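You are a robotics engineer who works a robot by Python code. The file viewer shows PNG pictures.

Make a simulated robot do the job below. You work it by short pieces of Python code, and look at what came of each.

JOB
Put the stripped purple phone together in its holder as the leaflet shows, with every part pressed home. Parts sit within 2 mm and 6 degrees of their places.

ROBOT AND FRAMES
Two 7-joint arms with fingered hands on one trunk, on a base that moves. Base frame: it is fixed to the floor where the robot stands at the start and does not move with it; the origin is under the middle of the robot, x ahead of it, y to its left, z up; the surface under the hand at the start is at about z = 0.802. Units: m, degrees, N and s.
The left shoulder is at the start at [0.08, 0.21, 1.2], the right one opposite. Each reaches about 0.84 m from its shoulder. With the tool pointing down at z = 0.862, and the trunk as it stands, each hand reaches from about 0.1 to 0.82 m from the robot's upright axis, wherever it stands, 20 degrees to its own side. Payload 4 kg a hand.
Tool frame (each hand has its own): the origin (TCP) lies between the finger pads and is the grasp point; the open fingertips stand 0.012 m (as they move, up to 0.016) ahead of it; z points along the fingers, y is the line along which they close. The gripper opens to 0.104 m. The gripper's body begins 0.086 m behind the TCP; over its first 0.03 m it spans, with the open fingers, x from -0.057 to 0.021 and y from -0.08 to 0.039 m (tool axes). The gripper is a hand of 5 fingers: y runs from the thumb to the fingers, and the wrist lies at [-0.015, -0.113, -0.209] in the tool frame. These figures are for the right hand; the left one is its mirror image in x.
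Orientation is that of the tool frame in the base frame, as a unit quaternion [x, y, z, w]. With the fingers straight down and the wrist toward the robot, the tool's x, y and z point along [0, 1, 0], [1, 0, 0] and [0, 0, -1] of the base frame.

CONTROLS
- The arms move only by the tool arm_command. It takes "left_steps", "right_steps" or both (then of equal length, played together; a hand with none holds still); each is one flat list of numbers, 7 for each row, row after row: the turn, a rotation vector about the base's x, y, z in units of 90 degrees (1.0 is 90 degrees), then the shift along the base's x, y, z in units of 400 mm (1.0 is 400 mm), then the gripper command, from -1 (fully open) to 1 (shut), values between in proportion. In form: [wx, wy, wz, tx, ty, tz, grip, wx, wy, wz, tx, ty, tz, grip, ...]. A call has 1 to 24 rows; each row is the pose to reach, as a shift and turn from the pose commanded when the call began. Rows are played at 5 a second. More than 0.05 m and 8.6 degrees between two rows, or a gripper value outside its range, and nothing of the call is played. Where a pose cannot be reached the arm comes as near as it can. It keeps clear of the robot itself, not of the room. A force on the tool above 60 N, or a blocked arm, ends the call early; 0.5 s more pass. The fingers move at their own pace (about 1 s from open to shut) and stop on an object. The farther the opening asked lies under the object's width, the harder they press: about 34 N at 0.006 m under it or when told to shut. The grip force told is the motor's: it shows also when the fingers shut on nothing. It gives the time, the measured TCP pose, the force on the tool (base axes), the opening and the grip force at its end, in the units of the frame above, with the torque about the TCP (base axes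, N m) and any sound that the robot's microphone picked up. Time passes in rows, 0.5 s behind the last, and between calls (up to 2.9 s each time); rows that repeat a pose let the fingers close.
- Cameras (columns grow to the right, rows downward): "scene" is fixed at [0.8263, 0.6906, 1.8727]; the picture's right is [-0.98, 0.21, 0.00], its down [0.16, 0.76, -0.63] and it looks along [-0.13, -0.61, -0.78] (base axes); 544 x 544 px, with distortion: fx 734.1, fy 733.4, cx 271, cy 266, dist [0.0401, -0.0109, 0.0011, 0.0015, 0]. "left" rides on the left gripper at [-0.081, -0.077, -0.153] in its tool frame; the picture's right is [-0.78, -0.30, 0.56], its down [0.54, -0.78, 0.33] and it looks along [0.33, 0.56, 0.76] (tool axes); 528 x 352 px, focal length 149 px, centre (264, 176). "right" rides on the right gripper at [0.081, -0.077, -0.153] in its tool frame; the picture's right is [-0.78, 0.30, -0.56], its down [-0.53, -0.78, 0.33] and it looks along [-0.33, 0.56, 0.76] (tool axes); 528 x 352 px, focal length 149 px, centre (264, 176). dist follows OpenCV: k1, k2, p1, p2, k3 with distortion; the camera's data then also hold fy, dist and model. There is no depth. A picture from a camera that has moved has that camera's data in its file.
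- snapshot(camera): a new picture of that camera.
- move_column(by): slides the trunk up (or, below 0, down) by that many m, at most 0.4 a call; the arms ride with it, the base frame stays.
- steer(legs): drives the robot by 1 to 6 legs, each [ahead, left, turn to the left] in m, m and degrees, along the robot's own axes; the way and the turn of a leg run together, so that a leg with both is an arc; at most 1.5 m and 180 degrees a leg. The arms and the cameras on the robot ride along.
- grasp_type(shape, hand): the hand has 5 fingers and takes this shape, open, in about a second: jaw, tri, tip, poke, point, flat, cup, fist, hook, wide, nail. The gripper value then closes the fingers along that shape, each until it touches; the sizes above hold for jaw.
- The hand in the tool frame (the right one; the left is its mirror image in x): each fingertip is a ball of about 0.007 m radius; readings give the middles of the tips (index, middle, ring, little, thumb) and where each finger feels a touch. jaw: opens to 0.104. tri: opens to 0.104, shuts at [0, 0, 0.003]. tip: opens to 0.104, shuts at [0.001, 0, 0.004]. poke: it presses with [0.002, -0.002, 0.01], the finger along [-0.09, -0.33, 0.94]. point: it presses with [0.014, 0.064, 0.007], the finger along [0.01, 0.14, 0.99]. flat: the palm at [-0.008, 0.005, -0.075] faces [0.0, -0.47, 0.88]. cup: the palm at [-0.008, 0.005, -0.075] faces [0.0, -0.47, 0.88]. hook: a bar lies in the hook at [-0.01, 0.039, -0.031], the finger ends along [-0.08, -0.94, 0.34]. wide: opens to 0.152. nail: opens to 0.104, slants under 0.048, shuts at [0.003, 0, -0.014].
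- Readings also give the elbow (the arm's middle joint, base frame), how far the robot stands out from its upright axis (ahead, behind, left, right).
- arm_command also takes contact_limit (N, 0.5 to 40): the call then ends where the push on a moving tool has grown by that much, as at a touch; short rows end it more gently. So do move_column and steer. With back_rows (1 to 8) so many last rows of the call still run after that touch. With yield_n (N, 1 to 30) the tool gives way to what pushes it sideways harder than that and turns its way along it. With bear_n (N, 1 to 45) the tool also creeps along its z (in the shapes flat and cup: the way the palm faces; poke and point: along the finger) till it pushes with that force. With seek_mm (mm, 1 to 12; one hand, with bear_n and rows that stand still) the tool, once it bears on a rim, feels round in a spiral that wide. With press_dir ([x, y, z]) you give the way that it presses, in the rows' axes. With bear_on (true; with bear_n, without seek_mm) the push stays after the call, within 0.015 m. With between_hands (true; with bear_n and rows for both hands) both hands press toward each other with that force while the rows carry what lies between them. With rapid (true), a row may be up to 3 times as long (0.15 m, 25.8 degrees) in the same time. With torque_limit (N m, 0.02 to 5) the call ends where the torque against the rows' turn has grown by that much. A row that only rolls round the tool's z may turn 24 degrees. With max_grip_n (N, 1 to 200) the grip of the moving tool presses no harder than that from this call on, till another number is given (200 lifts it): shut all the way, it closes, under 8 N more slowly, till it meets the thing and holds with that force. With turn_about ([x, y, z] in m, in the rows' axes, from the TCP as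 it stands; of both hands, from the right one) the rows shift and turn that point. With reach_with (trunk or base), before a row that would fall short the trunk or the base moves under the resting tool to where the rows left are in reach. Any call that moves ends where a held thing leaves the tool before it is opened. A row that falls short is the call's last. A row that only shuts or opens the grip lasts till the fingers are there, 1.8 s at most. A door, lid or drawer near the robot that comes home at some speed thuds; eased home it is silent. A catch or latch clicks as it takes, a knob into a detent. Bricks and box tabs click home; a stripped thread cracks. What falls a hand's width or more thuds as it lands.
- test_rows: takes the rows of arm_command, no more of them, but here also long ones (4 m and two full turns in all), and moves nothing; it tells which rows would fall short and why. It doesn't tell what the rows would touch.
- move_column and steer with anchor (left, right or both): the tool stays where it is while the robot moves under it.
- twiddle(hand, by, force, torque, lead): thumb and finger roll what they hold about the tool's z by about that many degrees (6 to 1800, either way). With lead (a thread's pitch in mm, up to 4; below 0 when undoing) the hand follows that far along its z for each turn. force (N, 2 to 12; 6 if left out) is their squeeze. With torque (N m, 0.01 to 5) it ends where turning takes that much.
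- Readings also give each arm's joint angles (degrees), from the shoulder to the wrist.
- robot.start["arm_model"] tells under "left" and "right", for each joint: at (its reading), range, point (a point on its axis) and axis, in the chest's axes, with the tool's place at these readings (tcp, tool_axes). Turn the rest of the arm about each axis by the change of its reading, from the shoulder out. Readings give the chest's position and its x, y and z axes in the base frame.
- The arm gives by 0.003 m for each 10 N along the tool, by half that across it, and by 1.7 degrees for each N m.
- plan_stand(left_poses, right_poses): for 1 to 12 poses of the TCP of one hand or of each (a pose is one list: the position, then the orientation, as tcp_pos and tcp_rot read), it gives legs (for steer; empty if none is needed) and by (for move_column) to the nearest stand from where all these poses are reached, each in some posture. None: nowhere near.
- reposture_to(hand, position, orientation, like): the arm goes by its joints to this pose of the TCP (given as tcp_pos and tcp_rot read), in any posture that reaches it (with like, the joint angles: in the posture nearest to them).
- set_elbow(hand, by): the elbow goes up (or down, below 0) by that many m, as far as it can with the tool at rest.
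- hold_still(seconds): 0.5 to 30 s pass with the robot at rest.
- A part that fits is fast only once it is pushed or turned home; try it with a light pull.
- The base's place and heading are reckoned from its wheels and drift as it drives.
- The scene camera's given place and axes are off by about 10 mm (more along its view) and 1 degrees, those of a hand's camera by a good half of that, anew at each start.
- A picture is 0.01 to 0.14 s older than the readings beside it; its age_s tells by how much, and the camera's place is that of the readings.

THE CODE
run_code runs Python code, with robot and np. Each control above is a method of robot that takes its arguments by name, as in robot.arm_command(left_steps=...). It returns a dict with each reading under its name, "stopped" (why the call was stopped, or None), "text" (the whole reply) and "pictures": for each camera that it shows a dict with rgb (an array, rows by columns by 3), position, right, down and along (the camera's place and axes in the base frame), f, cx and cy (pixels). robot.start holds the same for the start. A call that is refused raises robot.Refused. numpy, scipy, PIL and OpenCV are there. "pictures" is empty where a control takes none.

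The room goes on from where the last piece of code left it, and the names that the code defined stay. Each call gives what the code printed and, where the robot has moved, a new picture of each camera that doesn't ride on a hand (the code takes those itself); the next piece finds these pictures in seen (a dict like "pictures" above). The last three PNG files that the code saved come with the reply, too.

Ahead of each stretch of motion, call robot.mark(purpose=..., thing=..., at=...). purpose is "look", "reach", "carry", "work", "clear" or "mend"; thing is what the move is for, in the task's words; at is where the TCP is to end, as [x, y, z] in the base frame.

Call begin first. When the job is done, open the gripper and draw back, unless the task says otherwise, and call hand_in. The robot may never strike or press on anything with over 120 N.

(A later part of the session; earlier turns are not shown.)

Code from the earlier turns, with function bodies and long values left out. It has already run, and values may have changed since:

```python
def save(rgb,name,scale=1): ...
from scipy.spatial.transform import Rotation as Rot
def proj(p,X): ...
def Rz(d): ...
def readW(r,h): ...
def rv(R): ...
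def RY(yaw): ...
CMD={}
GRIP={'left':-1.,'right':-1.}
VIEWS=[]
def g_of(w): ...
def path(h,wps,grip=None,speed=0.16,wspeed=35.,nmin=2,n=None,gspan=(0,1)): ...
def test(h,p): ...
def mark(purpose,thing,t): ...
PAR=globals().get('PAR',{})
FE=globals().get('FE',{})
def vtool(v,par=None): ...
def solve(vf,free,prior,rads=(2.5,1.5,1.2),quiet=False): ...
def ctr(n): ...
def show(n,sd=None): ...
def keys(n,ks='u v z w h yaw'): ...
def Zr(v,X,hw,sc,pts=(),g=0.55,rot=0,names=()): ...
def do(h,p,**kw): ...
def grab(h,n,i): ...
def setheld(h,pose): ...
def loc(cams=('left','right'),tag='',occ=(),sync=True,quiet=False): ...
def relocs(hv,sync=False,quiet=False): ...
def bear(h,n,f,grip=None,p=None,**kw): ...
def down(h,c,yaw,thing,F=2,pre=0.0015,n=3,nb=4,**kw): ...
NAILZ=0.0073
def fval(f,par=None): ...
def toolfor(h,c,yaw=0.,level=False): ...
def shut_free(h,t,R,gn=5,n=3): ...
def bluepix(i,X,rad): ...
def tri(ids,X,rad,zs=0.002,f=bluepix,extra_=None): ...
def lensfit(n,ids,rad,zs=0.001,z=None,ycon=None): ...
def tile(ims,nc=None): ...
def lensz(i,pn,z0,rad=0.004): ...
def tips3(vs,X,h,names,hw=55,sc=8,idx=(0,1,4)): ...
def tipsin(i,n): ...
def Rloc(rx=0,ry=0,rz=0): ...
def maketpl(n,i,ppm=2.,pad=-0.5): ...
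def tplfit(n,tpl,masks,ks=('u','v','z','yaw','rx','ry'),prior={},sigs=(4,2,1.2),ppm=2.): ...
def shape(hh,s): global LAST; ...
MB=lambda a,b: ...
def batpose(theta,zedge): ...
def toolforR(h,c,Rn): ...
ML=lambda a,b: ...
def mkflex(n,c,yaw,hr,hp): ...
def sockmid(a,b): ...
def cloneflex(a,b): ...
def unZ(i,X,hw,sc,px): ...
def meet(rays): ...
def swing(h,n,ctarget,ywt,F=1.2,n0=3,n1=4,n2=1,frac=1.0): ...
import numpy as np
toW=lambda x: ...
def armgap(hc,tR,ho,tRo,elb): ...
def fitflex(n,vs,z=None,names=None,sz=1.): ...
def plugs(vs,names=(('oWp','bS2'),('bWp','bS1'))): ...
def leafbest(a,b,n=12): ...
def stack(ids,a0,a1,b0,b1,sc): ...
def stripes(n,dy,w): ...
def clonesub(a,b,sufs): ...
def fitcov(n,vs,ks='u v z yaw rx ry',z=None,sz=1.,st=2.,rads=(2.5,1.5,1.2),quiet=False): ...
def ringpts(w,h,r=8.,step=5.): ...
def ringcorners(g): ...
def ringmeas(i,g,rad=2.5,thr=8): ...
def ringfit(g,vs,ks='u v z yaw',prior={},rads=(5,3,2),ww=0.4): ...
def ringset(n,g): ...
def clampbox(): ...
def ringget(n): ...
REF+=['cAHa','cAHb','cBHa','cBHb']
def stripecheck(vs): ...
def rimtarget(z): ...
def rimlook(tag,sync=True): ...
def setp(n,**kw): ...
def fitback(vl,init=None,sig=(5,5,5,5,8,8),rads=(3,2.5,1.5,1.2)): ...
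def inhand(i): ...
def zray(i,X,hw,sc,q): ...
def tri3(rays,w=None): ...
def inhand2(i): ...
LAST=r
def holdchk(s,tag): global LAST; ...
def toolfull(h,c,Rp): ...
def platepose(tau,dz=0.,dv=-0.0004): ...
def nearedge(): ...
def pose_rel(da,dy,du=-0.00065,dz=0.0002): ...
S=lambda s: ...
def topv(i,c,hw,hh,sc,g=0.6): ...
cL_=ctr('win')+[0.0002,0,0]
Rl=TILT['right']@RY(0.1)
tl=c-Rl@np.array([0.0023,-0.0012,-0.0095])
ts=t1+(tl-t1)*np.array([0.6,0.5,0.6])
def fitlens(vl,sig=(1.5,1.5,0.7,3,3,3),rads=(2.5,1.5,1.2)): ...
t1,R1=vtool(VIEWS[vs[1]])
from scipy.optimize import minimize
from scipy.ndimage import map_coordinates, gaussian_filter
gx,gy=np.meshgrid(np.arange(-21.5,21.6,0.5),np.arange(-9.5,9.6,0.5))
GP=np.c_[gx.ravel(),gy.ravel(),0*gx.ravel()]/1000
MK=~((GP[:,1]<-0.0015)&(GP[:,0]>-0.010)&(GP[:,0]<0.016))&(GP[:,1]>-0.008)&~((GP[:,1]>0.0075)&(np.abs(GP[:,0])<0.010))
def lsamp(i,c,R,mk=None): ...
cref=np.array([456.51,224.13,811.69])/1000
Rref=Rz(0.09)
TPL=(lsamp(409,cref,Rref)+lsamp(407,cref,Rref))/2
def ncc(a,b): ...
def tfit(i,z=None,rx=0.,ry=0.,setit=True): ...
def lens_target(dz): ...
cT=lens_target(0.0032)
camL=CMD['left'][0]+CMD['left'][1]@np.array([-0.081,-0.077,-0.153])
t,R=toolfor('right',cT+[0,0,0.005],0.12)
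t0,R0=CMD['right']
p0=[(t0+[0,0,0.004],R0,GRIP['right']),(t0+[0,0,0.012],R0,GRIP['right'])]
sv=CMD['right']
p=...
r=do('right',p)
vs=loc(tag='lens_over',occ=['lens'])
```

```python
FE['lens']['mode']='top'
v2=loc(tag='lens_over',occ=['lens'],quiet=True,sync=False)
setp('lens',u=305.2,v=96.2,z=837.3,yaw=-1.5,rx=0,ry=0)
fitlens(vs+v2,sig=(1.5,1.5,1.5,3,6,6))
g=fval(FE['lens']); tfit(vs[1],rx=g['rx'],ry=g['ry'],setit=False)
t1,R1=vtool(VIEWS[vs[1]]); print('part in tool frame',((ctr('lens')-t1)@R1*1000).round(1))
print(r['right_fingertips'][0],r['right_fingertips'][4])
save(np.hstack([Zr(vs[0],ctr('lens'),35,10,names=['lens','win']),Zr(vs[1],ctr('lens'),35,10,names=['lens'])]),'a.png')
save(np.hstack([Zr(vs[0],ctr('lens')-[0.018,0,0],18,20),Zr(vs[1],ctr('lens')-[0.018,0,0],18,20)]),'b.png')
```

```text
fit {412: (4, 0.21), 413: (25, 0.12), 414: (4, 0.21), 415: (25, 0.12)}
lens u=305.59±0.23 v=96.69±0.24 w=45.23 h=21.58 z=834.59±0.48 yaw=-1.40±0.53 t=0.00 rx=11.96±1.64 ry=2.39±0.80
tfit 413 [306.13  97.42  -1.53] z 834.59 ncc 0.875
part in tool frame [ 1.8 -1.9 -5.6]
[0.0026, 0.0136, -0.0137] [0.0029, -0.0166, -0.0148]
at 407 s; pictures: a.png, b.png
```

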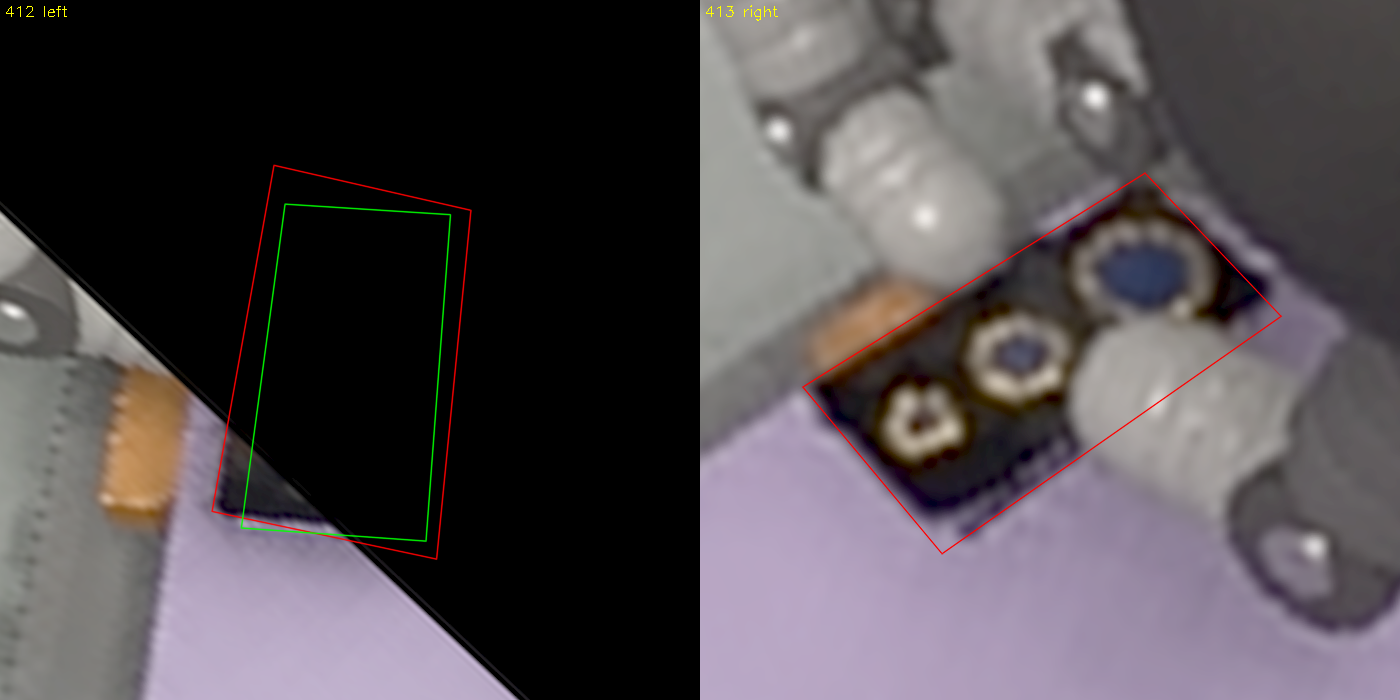

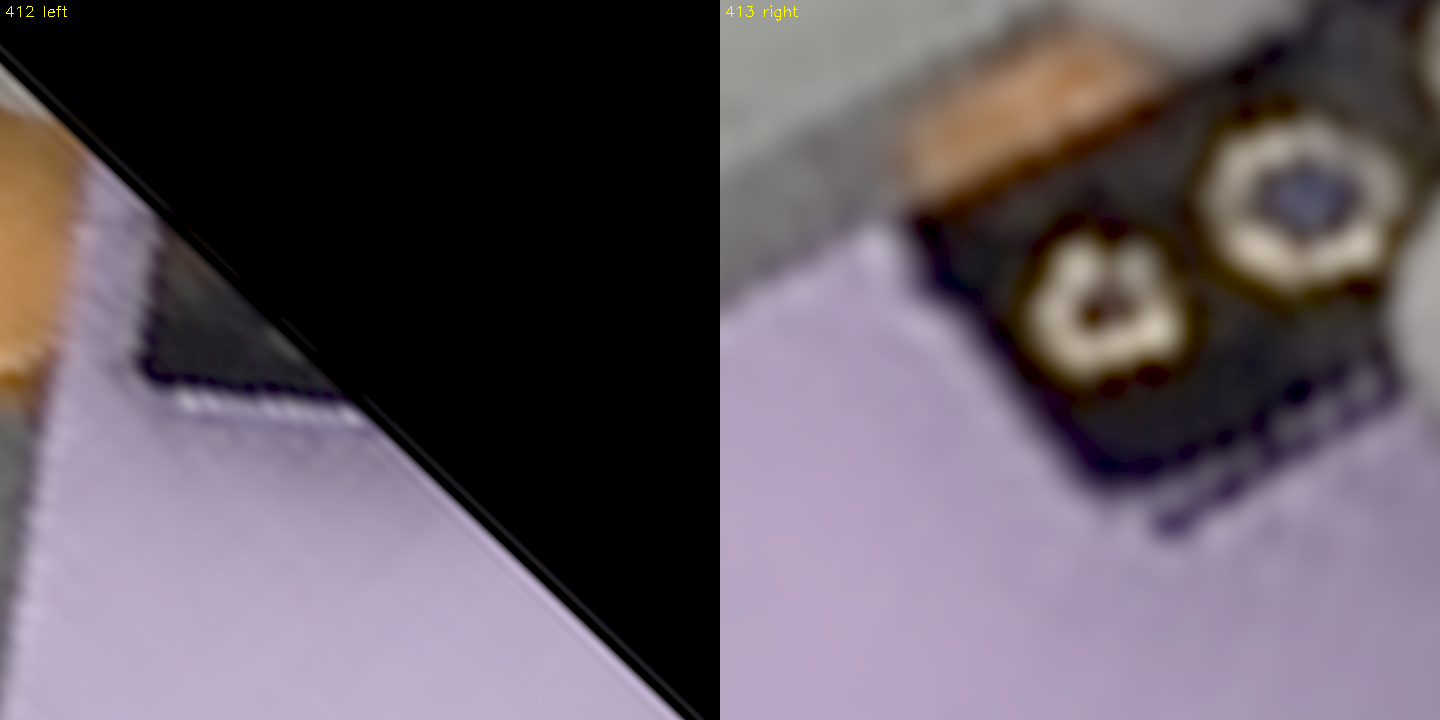

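```python
FE['lensB']=dict(FE['lens'],name='lensB',mode='back',step=1.5)
FE['lens']['step']=1.0
def fitlens2(L,Rr,sig=(1.5,1.5,1.5,3,3,3),rads=(1.8,1.3,1.0)):
    ks=keys('lens','u v z yaw rx ry'); vf={i:['lens'] for i in L}; vf.update({i:['lensB'] for i in Rr})
    sd=solve(vf,ks,{k:(PAR[k],s) for k,s in zip(ks,sig)},rads=rads); show('lens',sd)
setp('lens',u=305.2,v=96.2,z=837.3,yaw=-1.5,rx=0,ry=0)
fitlens2([412,414],[413,415])
g=fval(FE['lens']); tfit(413,rx=g['rx'],ry=g['ry'],setit=False)
print('part in tool frame',((ctr('lens')-t1)@R1*1000).round(1))
save(np.hstack([Zr(vs[0],ctr('lens'),35,10,names=['lens']),Zr(vs[1],ctr('lens'),35,10,names=['lens'])]),'a.png')
save(np.vstack([topv(413,ctr('lens'),30,15,16),topv(409,cref,30,15,16)]),'b.png')
```

```text
fit {412: (13, 0.04), 414: (13, 0.05), 413: (0, None), 415: (0, None)}
lens u=305.36±0.94 v=96.66±0.46 w=45.23 h=21.58 z=837.46±1.30 yaw=-0.82±1.57 t=0.00 rx=0.27±2.48 ry=0.02±2.75
tfit 413 [304.98  96.13  -1.49] z 837.46 ncc 0.89
part in tool frame [ 2.  -1.8 -8.5]
at 407 s; pictures: a.png, b.png
```

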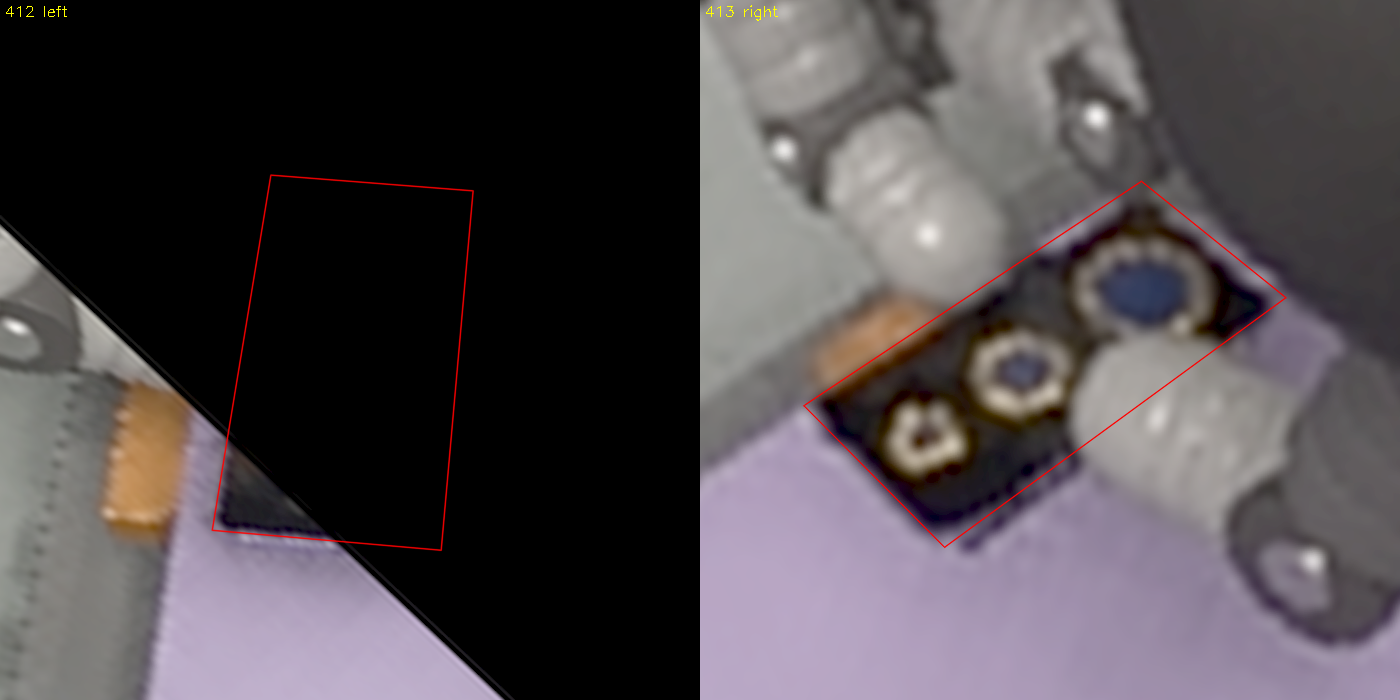

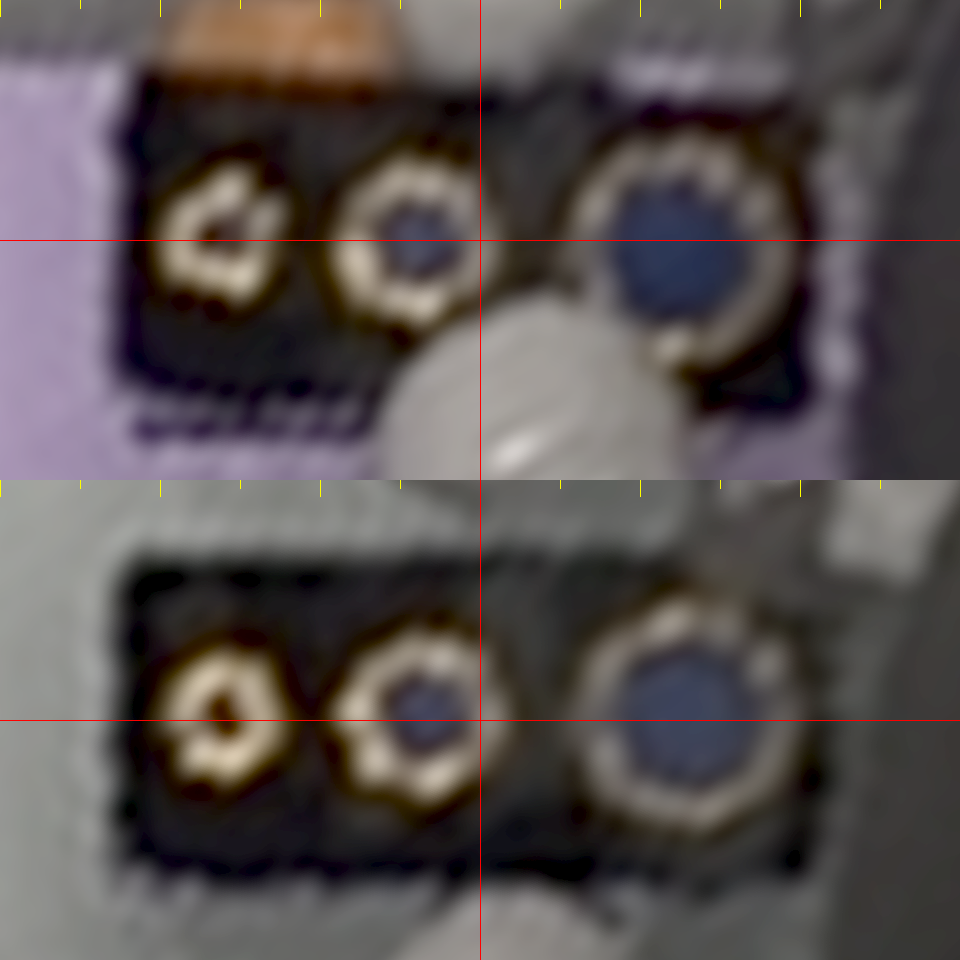

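```python
setp('lens',u=305.3,v=96.55,z=836.9,yaw=-0.9,rx=0,ry=0)
grab('right','lens',413)
CMD['right']=vtool(VIEWS[413])
cT=lens_target(0.0028)
vs=down('right',cT,0.12,'lens cover',F=1.5,pre=0.0012,n=4,nb=3)
print(LAST.get('heard'))
g=fval(FE['lens']); tfit(vs[1],setit=False)
save(np.hstack([Zr(vs[0],ctr('lens'),35,10,names=['lens']),Zr(vs[1],ctr('lens'),35,10,names=['lens'])]),'a.png')
save(np.vstack([topv(vs[1],np.r_[cL_[:2],ctr('lens')[2]],30,15,16),topv(409,cref,30,15,16)]),'b.png')
```

```text
in hand [ 2.11 -1.92 -7.92] yaw -2.18
[408.4] right read [308.8  99.3 824.3] [2.1 0.2 2.2] cmd [309.5  99.  826.4] [ 2.  -0.   2.3] F [-0.1 -0.3  2.6] w 0.0142 gf 4.0 stopped None {'left_mean force': [-0.26, 0.08, -0.07], 'right_mean force': [0.12, 0.23, 1.74], 'right_touch': [[0.0005, 0.0096, -0.0071], None, None, None, [0.0036, -0.0112, -0.0081]]}
[0.0026, 0.0136, -0.0137] [0.0029, -0.0166, -0.0148]
view 416 left: tool [ 90.8  158.48 857.63] [-0.49  0.12 -0.11] minus cmd [ 0.15  0.05 -0.07] d [ 0.11  0.45  0.33  0.12  0.05 -0.02] n 111 res 0.1
view 417 right: tool [309.47  99.6  824.39] [2.16 0.1  2.26] minus cmd [-0.05  0.59  0.89] d [ 0.67 -0.18  0.35  0.02 -0.11 -0.01] n 184 res 0.08
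phone shift [-0.2 -0.2  0. ]
lens u=307.46 v=97.30 w=45.23 h=21.58 z=832.24 yaw=0.08 t=0.00 rx=-0.09 ry=0.01
to go [ 0.03 -0.57  0.8 ]
None
tfit 417 [ 3.0737e+02  9.7270e+01 -2.6000e-01] z 832.24 ncc 0.896
at 408 s; pictures: scene, a.png, b.png
```

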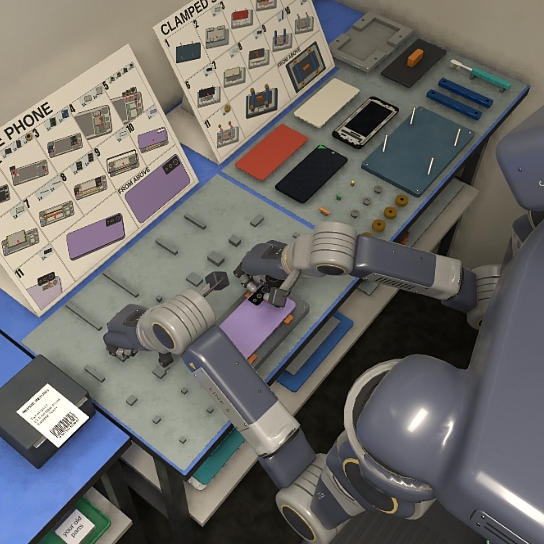

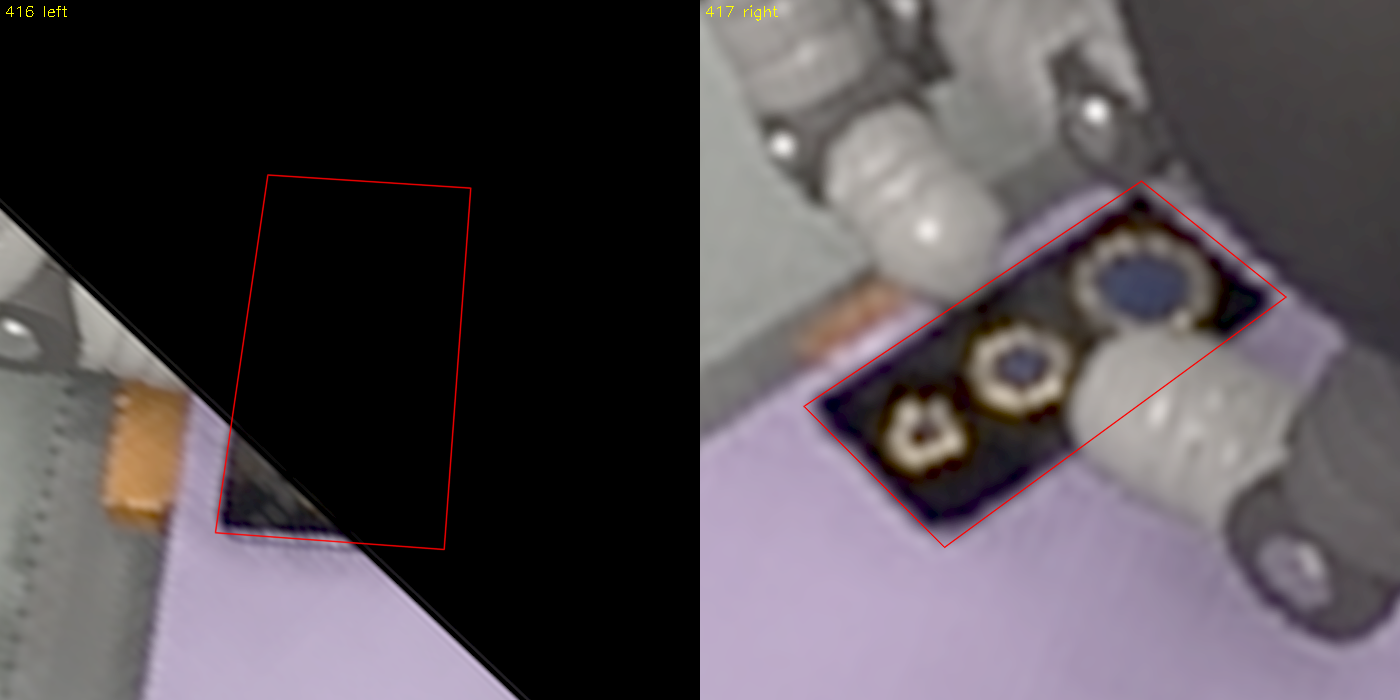

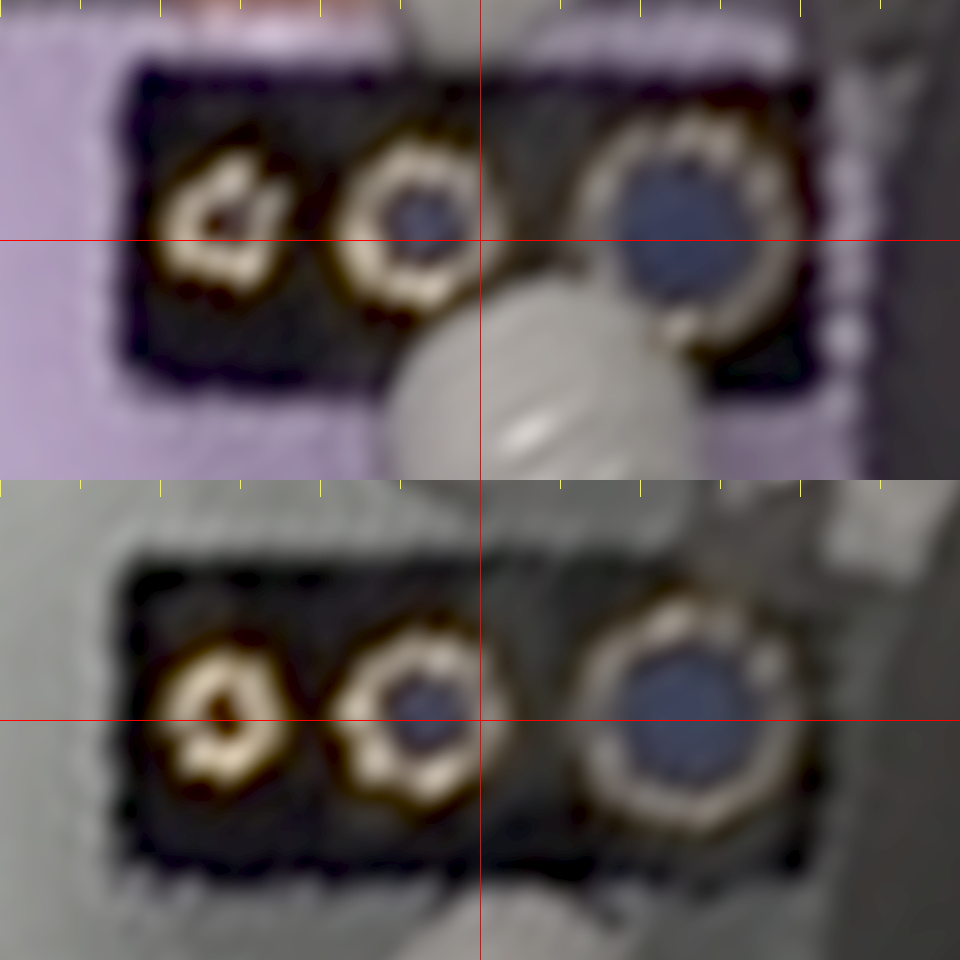

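```python
t0,R0=CMD['right']; c0=ctr('lens'); Q=Rz(0.5)
t1=c0+Q@(t0-c0)+[0.0001,-0.0005,0]; t1[2]=t0[2]
mark('work','lens cover',t1-[0,0,0.001])
r=bear('right',0,1.5,p=[((t0+t1)/2,Rz(0.25)@R0,1.0),(t1,Q@R0,1.0)]); print(r.get('heard'))
if r.get('heard')!='snap':
    r=bear('right',5,9); print(r.get('heard'))
setheld('right',readW(r,'right'))
vs=loc(tag='lens_press',occ=['lens'],sync=False)
setheld('right',vtool(VIEWS[vs[1]])); show('lens')
print(r['right_fingertips'][0],r['right_fingertips'][4])
CMD['right']=(np.r_[vtool(VIEWS[vs[1]])[0][:2],CMD['right'][0][2]],vtool(VIEWS[vs[1]])[1])
tfit(vs[1],z=831.7,setit=False)
save(np.hstack([Zr(vs[0],ctr('lens'),35,10,names=['lens']),Zr(vs[1],ctr('lens'),35,10,names=['lens'])]),'a.png')
save(np.vstack([topv(vs[1],np.r_[cL_[:2],0.8317],30,15,16),topv(409,cref,30,15,16)]),'b.png')
```

```text
[409.0] right read [308.8  99.  824. ] [2.1 0.1 2.7] cmd [309.6  99.1 823.5] [2.2 0.1 2.8] F [0.1 1.2 0.5] w 0.0145 gf 3.9 stopped None {'right_touch': [[0.0019, 0.0094, -0.0069], None, None, None, [0.0046, -0.0112, -0.0082]], 'heard': 'snap'}
snap
view 418 left: tool [ 90.93 158.63 857.61] [-0.5   0.12 -0.11] minus cmd [ 0.28  0.2  -0.09] d [ 0.11  0.32  0.36  0.12  0.05 -0.02] n 112 res 0.11
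view 419 right: tool [309.49  99.28 824.15] [2.09 0.04 2.7 ] minus cmd [-0.06  0.16 -0.1 ] d [ 0.15 -0.09  0.2   0.06 -0.06 -0.08] n 180 res 0.07
phone shift [-0.2 -0.2  0. ]
lens u=307.49 v=96.97 w=45.23 h=21.58 z=832.00 yaw=0.53 t=0.00 rx=-0.16 ry=-0.06
[0.0026, 0.0136, -0.0137] [0.0029, -0.0165, -0.0138]
tfit 419 [307.5   97.04   0.84] z 831.7 ncc 0.918
at 409 s; pictures: scene, a.png, b.png
```

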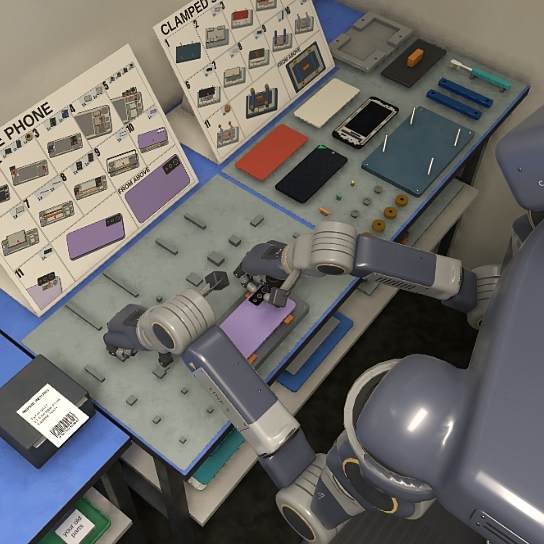

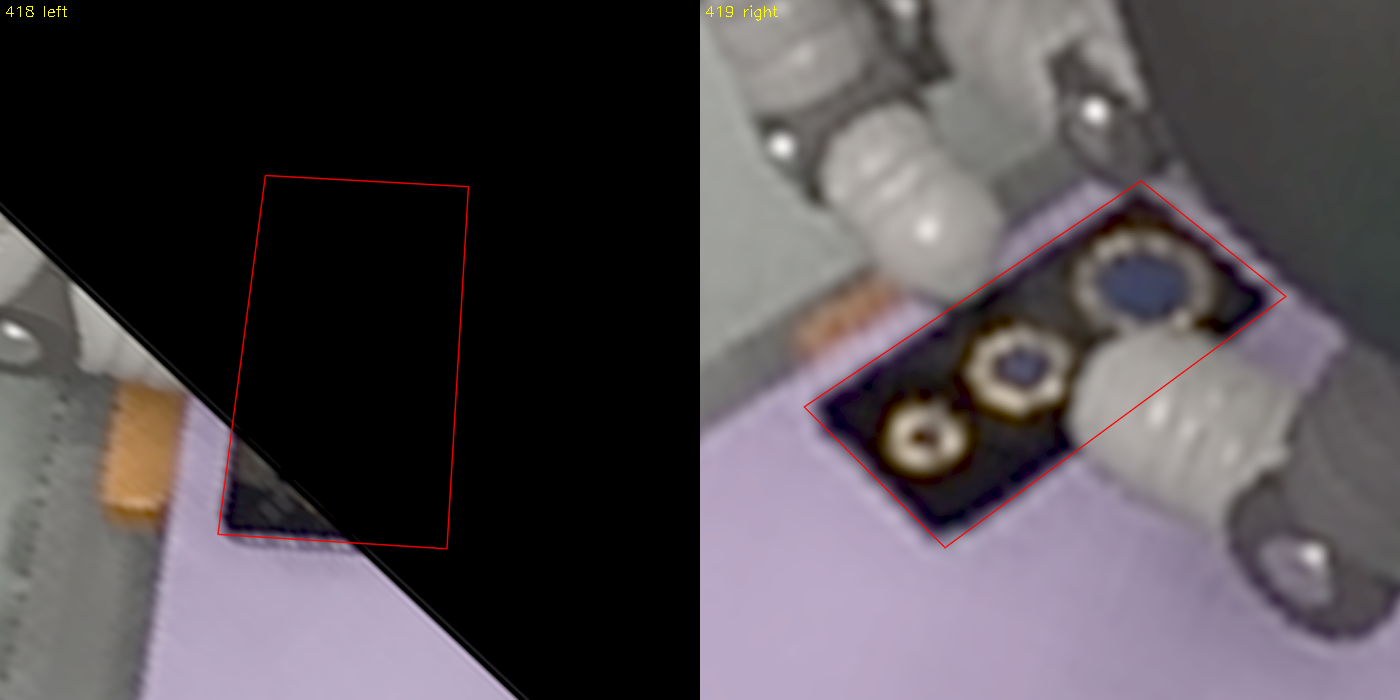

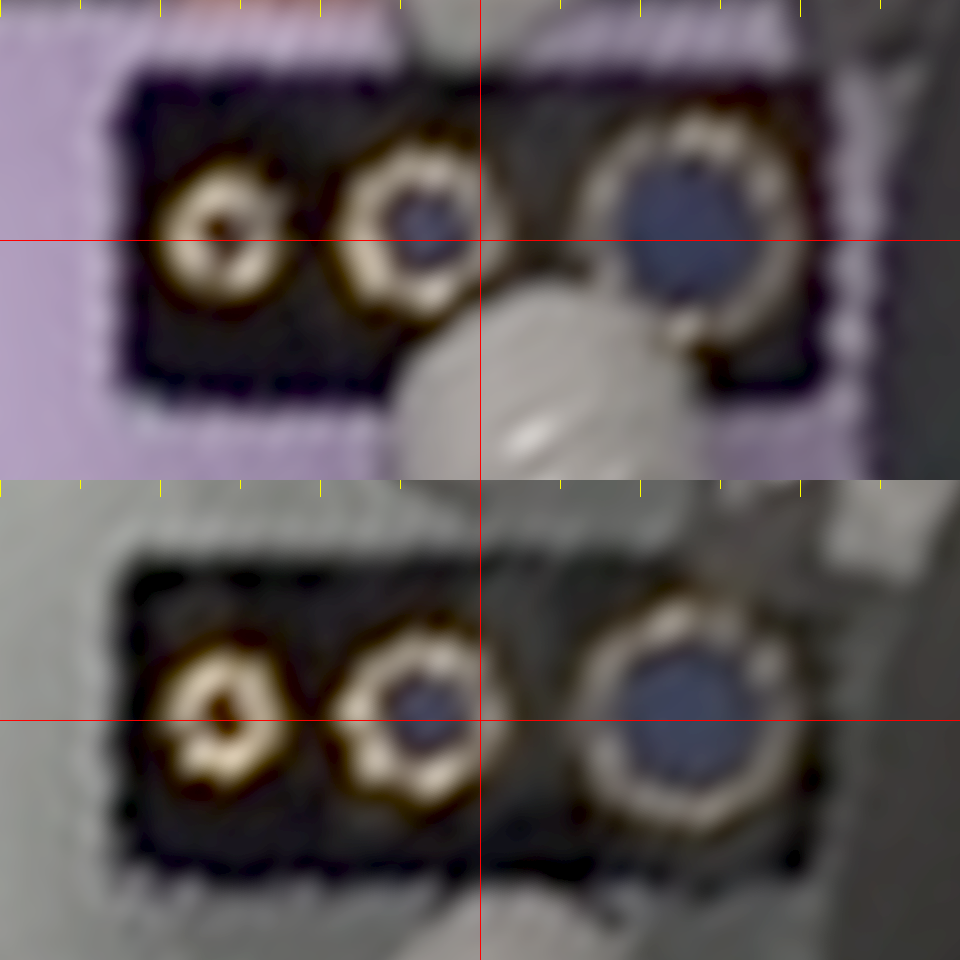

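```python
mark('work','lens cover',CMD['right'][0])
r=bear('right',4,6); print(r.get('heard'))
t0=np.r_[CMD['right'][0][:2],readW(r,'right')[0][2]]; R0=CMD['right'][1]
tu=t0+[0.012,0.004,0.028]
mark('clear','lens cover',tu)
g=g_of(0.029)
p=[(t0+[0,0,0.0006],R0,1.0),(t0+[0,0,0.0010],R0,g),(t0+[0,0,0.0014],R0,g),(t0+[0,0,0.006],R0,g),(t0+[0.003,0.001,0.016],R0,g),(tu,R0,g)]
r=do('right',p); print(r.get('heard'))
setp('lens',u=307.5,v=96.9,z=831.7,yaw=0.2,rx=0,ry=0)
vs=loc(tag='lens_done',occ=['lens'])
FE['lens']['step']=2.0
ks=keys('lens','u v z yaw rx ry'); sd=solve({i:['lens'] for i in vs},ks,{k:(PAR[k],s) for k,s in zip(ks,(1.5,1.5,1.5,3,1.5,1.5))},rads=(1.8,1.3,1.0)); show('lens',sd)
tfit(vs[1],setit=False); print('window',ctr('win')*1000)
save(Zr(vs[1],ctr('lens')-[0.02,0.01,0],60,8),'a.png')
```

```text
[410.1] right read [308.9  99.  824.4] [2.1 0.2 2.7] cmd [309.5  99.3 824.2] [2.1 0.  2.7] F [ 0.6 -0.   4.8] w 0.0152 gf 3.6 stopped None {'left_mean force': [0.0, 0.08, -0.15], 'right_mean force': [0.2, -0.47, 4.95], 'right_touch': [[0.0022, 0.0101, -0.0069], None, None, None, [0.0027, -0.0139, -0.0078]]}
None
[412.7] right read [322.3 102.2 849.8] [1.8 0.2 2.7] cmd [321.5 103.3 852.4] [2.1 0.  2.7] F [-0.4 -0.6 -0.5] w 0.0304 gf 0.0 stopped None {'heard': 'pop'}
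pop
view 420 left: tool [ 90.67 158.68 857.81] [-0.56  0.09 -0.06] minus cmd [0.02 0.25 0.12] d [-0.09  0.57  0.41  0.04  0.02  0.03] n 112 res 0.13
view 421 right: tool [321.89 103.42 851.01] [1.88 0.08 2.78] minus cmd [ 0.4   0.14 -1.39] d [ 0.09  0.5   0.68  0.09 -0.08 -0.05] n 212 res 0.1
phone shift [-0.2 -0.2  0. ]
fit {420: (5, 0.04), 421: (53, 0.06)}
lens u=307.59±0.25 v=97.20±0.22 w=45.23 h=21.58 z=831.62±0.53 yaw=-0.59±0.61 t=0.00 rx=1.12±1.02 ry=-0.87±1.05
tfit 421 [3.0807e+02 9.7330e+01 4.0000e-02] z 831.62 ncc 0.852
window [307.2912602   96.7283207  830.23908456]
at 413 s; pictures: scene, a.png
```

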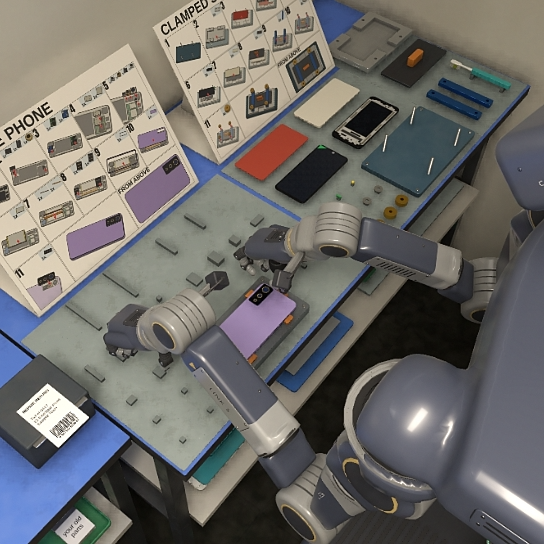

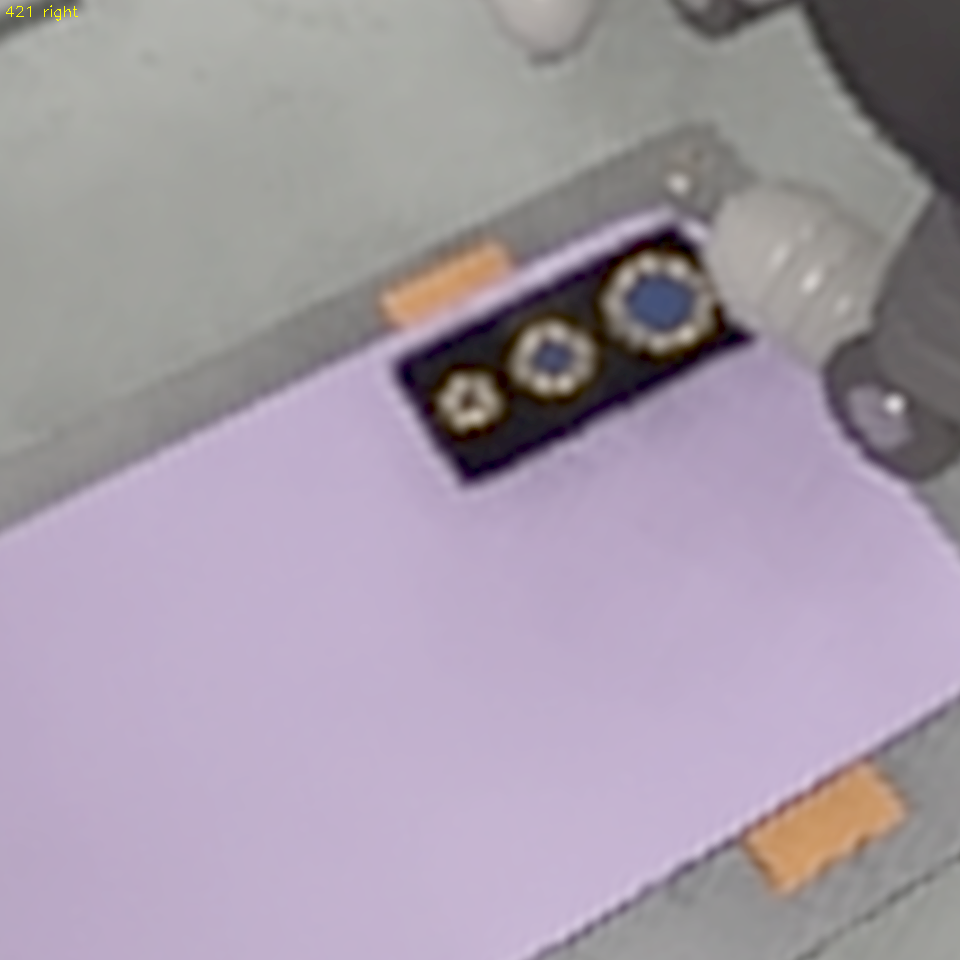

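```python
svb={k:PAR[k] for k in keys('back','u v z yaw rx ry')}
for i in vs: VIEWS[i]['used']=[n for n in REF if n!='back']
relocs(vs,False,False)
fitback(vs,sig=(2,2,1.5,2,1.5,1),rads=(2.5,1.5,1.2))
PAR.update(svb)
print(NAILZ)
cpr=np.r_[cL_[:2]+[0,0.0002],0.8327]
mark('mend','lens cover',cpr-[0,0,NAILZ])
R=RY(1.0); off=np.array([0.0035,0.003,0]); t=cpr-R@off-[0,0,NAILZ-0.003]
t0,R0=CMD['right']
p=path('right',[(np.r_[t[:2]*.8+t0[:2]*.2,t[2]+0.010],R),(t,R)],1.0,speed=0.05,gspan=(0,0.5)); p+=[p[-1]]
r=do('right',p)
vs=loc(tag='lens_prepress',occ=['lens']); t1,R1=vtool(VIEWS[vs[1]]); print('miss',((t1-t)*1000).round(2), r['right_fingertips'][0],r['right_fingertips'][4])
```

```text
view 420 left: tool [ 90.72 158.56 857.74] [-0.51  0.09 -0.11] minus cmd [ 0.05 -0.12 -0.08] d [-0.04  0.45  0.33  0.1   0.02 -0.02] n 83 res 0.08
view 421 right: tool [321.87 103.38 850.86] [1.91 0.08 2.78] minus cmd [-0.02 -0.04 -0.15] d [ 0.07  0.47  0.53  0.12 -0.08 -0.05] n 175 res 0.07
phone shift [-0.2 -0.2  0. ]
fit {420: (60, 0.17), 421: (99, 0.18)}
back u=251.10±0.06 v=73.36±0.04 w=165.30 h=76.98 z=830.22±0.12 yaw=0.01±0.05 t=0.00 rx=1.08±0.20 ry=-0.13±0.13
0.0073
[414.0] right read [310.5  94.3 828.5] [-0.  -0.1  1. ] cmd [311.   94.  828.4] [-0.  0.  1.] F [-0.6 -0.9  0.3] w 0.0035 gf 0.0 stopped None {}
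view 422 left: tool [ 90.63 158.76 857.73] [-0.57  0.08 -0.08] minus cmd [-0.04  0.09 -0.09] d [-0.12  0.53  0.38  0.04  0.01  0.  ] n 110 res 0.17
view 423 right: tool [309.69  94.16 829.1 ] [ 0.05 -0.07  1.03] minus cmd [-1.35  0.17  0.7 ] d [-0.29 -0.59  0.1   0.07 -0.01 -0.03] n 189 res 0.09
phone shift [-0.2 -0.2  0. ]
miss [-1.35  0.17  0.7 ] [0.0036, 0.0061, -0.0137] [0.003, -0.0123, -0.0145]
at 414 s; pictures: scene
```

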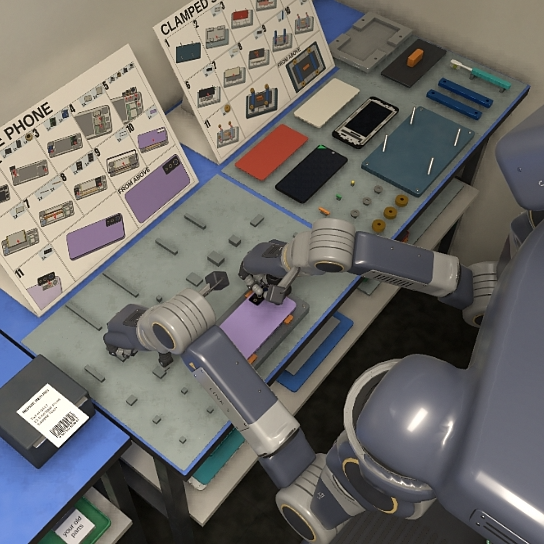

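```python
def prof(i,P0,d,L=0.004,n=81,along=None,wid=0.010):
    im=VIEWS[i]['rgb'].astype(float); pg=(im[...,0]+im[...,2])/2-im[...,1]
    s=np.linspace(-L,L,n); w=np.linspace(-wid,wid,41)
    Q=P0+s[:,None,None]*d+w[None,:,None]*along
    q=proj(VIEWS[i]['pose'],Q.reshape(-1,3)); a=map_coordinates(pg,[q[:,1],q[:,0]],order=3).reshape(n,-1).mean(1)
    lo,hi=a[:12].mean(),a[-12:].mean(); k=np.where(np.diff(np.sign(a-(lo+hi)/2)))[0]
    k=k[np.argmin(np.abs(k-n/2))]; return round(1000*(s[k]+(s[1]-s[0])*((lo+hi)/2-a[k])/(a[k+1]-a[k])),2)
U=np.array([1.,0,0]); V=np.array([0,1.,0]); zt=0.83024
for i in (398,400,402,404,406,408,410,412,416,418,420,422):
    VIEWS[i]['used']=[n for n in REF if n!='back']; VIEWS[i]['occ']=list(dict.fromkeys(VIEWS[i]['occ']+['back'])); relocs([i],False,True)
    print(i,VIEWS[i]['tag'],'far',[prof(i,np.array([u,0.1125,zt]),V,along=U,wid=0.008) for u in (0.184,0.225,0.25,0.275)],'near',[prof(i,np.array([u,0.0355,zt]),V,along=U,wid=0.005) for u in (0.184,0.222)],'left',[prof(i,np.array([0.1684,v,zt]),U,along=V,wid=0.006) for v in (0.052,0.096)])
save(np.hstack([Zr(i,np.array([0.22,0.075,0.83]),70,5) for i in (418,420)]),'a.png')
```

```text
398 back_hover2 far [np.float64(1.45), np.float64(0.83), np.float64(-0.61), np.float64(-0.85)] near [np.float64(0.28), np.float64(0.19)] left [np.float64(0.05), np.float64(0.14)]
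400 back_nudge far [np.float64(-0.26), np.float64(-0.21), np.float64(-0.7), np.float64(1.19)] near [np.float64(-0.53), np.float64(-0.76)] left [np.float64(-0.08), np.float64(-0.15)]
402 back_press far [np.float64(-0.01), np.float64(0.08), np.float64(1.9), np.float64(-3.07)] near [np.float64(-0.0), np.float64(-0.03)] left [np.float64(0.12), np.float64(-0.07)]
404 back_done far [np.float64(0.06), np.float64(0.0), np.float64(-0.03), np.float64(0.1)] near [np.float64(-0.01), np.float64(-0.05)] left [np.float64(0.05), np.float64(-0.04)]
406 lens_hover far [np.float64(0.04), np.float64(0.0), np.float64(0.03), np.float64(0.03)] near [np.float64(-0.0), np.float64(-0.05)] left [np.float64(0.03), np.float64(-0.07)]
408 lens_down far [np.float64(0.07), np.float64(0.03), np.float64(0.01), np.float64(0.02)] near [np.float64(-0.01), np.float64(-0.05)] left [np.float64(0.02), np.float64(-0.06)]
410 lens_shut far [np.float64(0.04), np.float64(0.03), np.float64(-0.0), np.float64(0.02)] near [np.float64(-0.03), np.float64(-0.05)] left [np.float64(0.06), np.float64(-0.05)]
412 lens_over far [np.float64(0.02), np.float64(-0.03), np.float64(0.07), np.float64(0.07)] near [np.float64(-0.01), np.float64(-0.09)] left [np.float64(0.06), np.float64(-0.09)]
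416 touch far [np.float64(-0.07), np.float64(-0.06), np.float64(0.05), np.float64(0.19)] near [np.float64(-0.21), np.float64(-0.11)] left [np.float64(-0.22), np.float64(-0.43)]
418 lens_press far [np.float64(-0.04), np.float64(0.01), np.float64(0.1), np.float64(0.21)] near [np.float64(-0.14), np.float64(-0.11)] left [np.float64(-0.2), np.float64(-0.49)]
420 lens_done far [np.float64(-0.33), np.float64(-0.46), np.float64(-0.42), np.float64(-0.33)] near [np.float64(-0.37), np.float64(-0.5)] left [np.float64(0.08), np.float64(-0.05)]
422 lens_prepress far [np.float64(-0.37), np.float64(-0.48), np.float64(-0.44), np.float64(-0.37)] near [np.float64(-0.42), np.float64(-0.53)] left [np.float64(0.09), np.float64(-0.04)]
at 414 s; pictures: a.png
```

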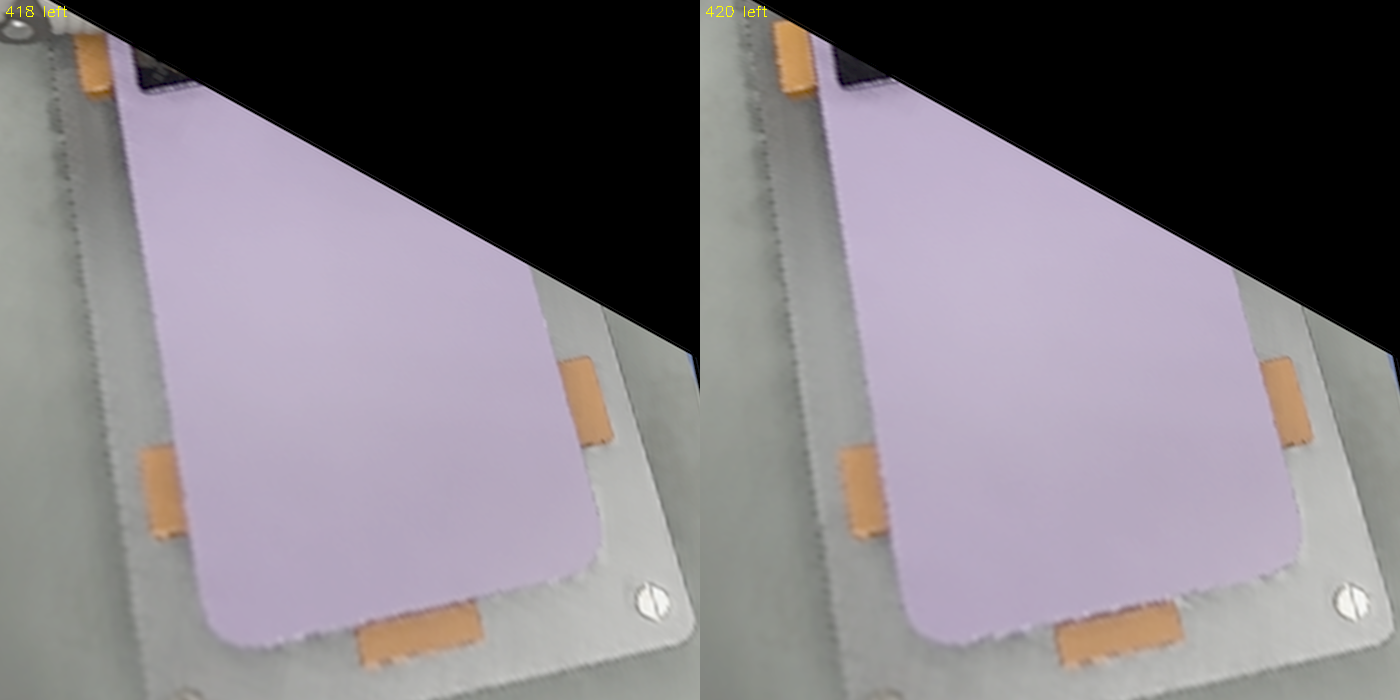

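```python
PAR['back.v']-=0.45
tq=t+[0,-0.0003,-0.001]
mark('mend','lens cover',tq-[0,0,0.002])
CMD['right']=(t1,R1)
p=[((t1+tq)/2,R,1.0),(tq,R,1.0)]; r=do('right',p)
r=bear('right',6,8); print(r.get('heard'))
vs=loc(tag='lens_press2',occ=['lens'],sync=False); t1,R1=vtool(VIEWS[vs[1]]); print(t1*1000, r['right_fingertips'][0],r['right_fingertips'][4])
for x in r['right_touch']:
    if x is not None: print('touch at',((t1+R1@np.array(x))*1000).round(1))
CMD['right']=(np.r_[t1[:2],CMD['right'][0][2]],R1)
save(Zr(vs[1],ctr('lens'),40,11),'a.png')
```

```text
[414.9] right read [311.6  92.7 826.1] [-0.  -0.1  1. ] cmd [311.   93.7 827.4] [0. 0. 1.] F [-0.2 -0.4 -1. ] w 0.0002 gf 4.3 stopped None {}
[416.2] right read [311.5  94.8 822.8] [0.5 0.1 1.1] cmd [311.   93.7 827.4] [0. 0. 1.] F [ 0.7 -0.2  8.2] w 0.0002 gf 3.6 stopped None {'left_mean force': [0.09, 0.0, 0.01], 'right_mean force': [0.42, 0.22, 5.68], 'right_touch': [[0.0049, 0.002, -0.0107], None, None, None, None], 'heard': 'snap'}
snap
view 424 left: tool [ 90.72 158.21 857.71] [-0.48  0.1  -0.11] minus cmd [ 0.08 -0.55 -0.01] d [-0.07  0.36  0.3   0.12  0.03 -0.02] n 114 res 0.1
view 425 right: tool [310.98  94.48 824.  ] [0.55 0.04 1.07] minus cmd [-0.06  0.8   4.8 ] d [-0.53 -0.23  0.72  0.06 -0.02 -0.08] n 188 res 0.1
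phone shift [-0.2 -0.2  0. ]
[310.97850128  94.48495373 824.0032389 ] [0.0033, 0.0035, -0.0142] [0.0028, -0.0082, -0.0157]
touch at [306.1  96.3 834.7]
at 416 s; pictures: scene, a.png
```

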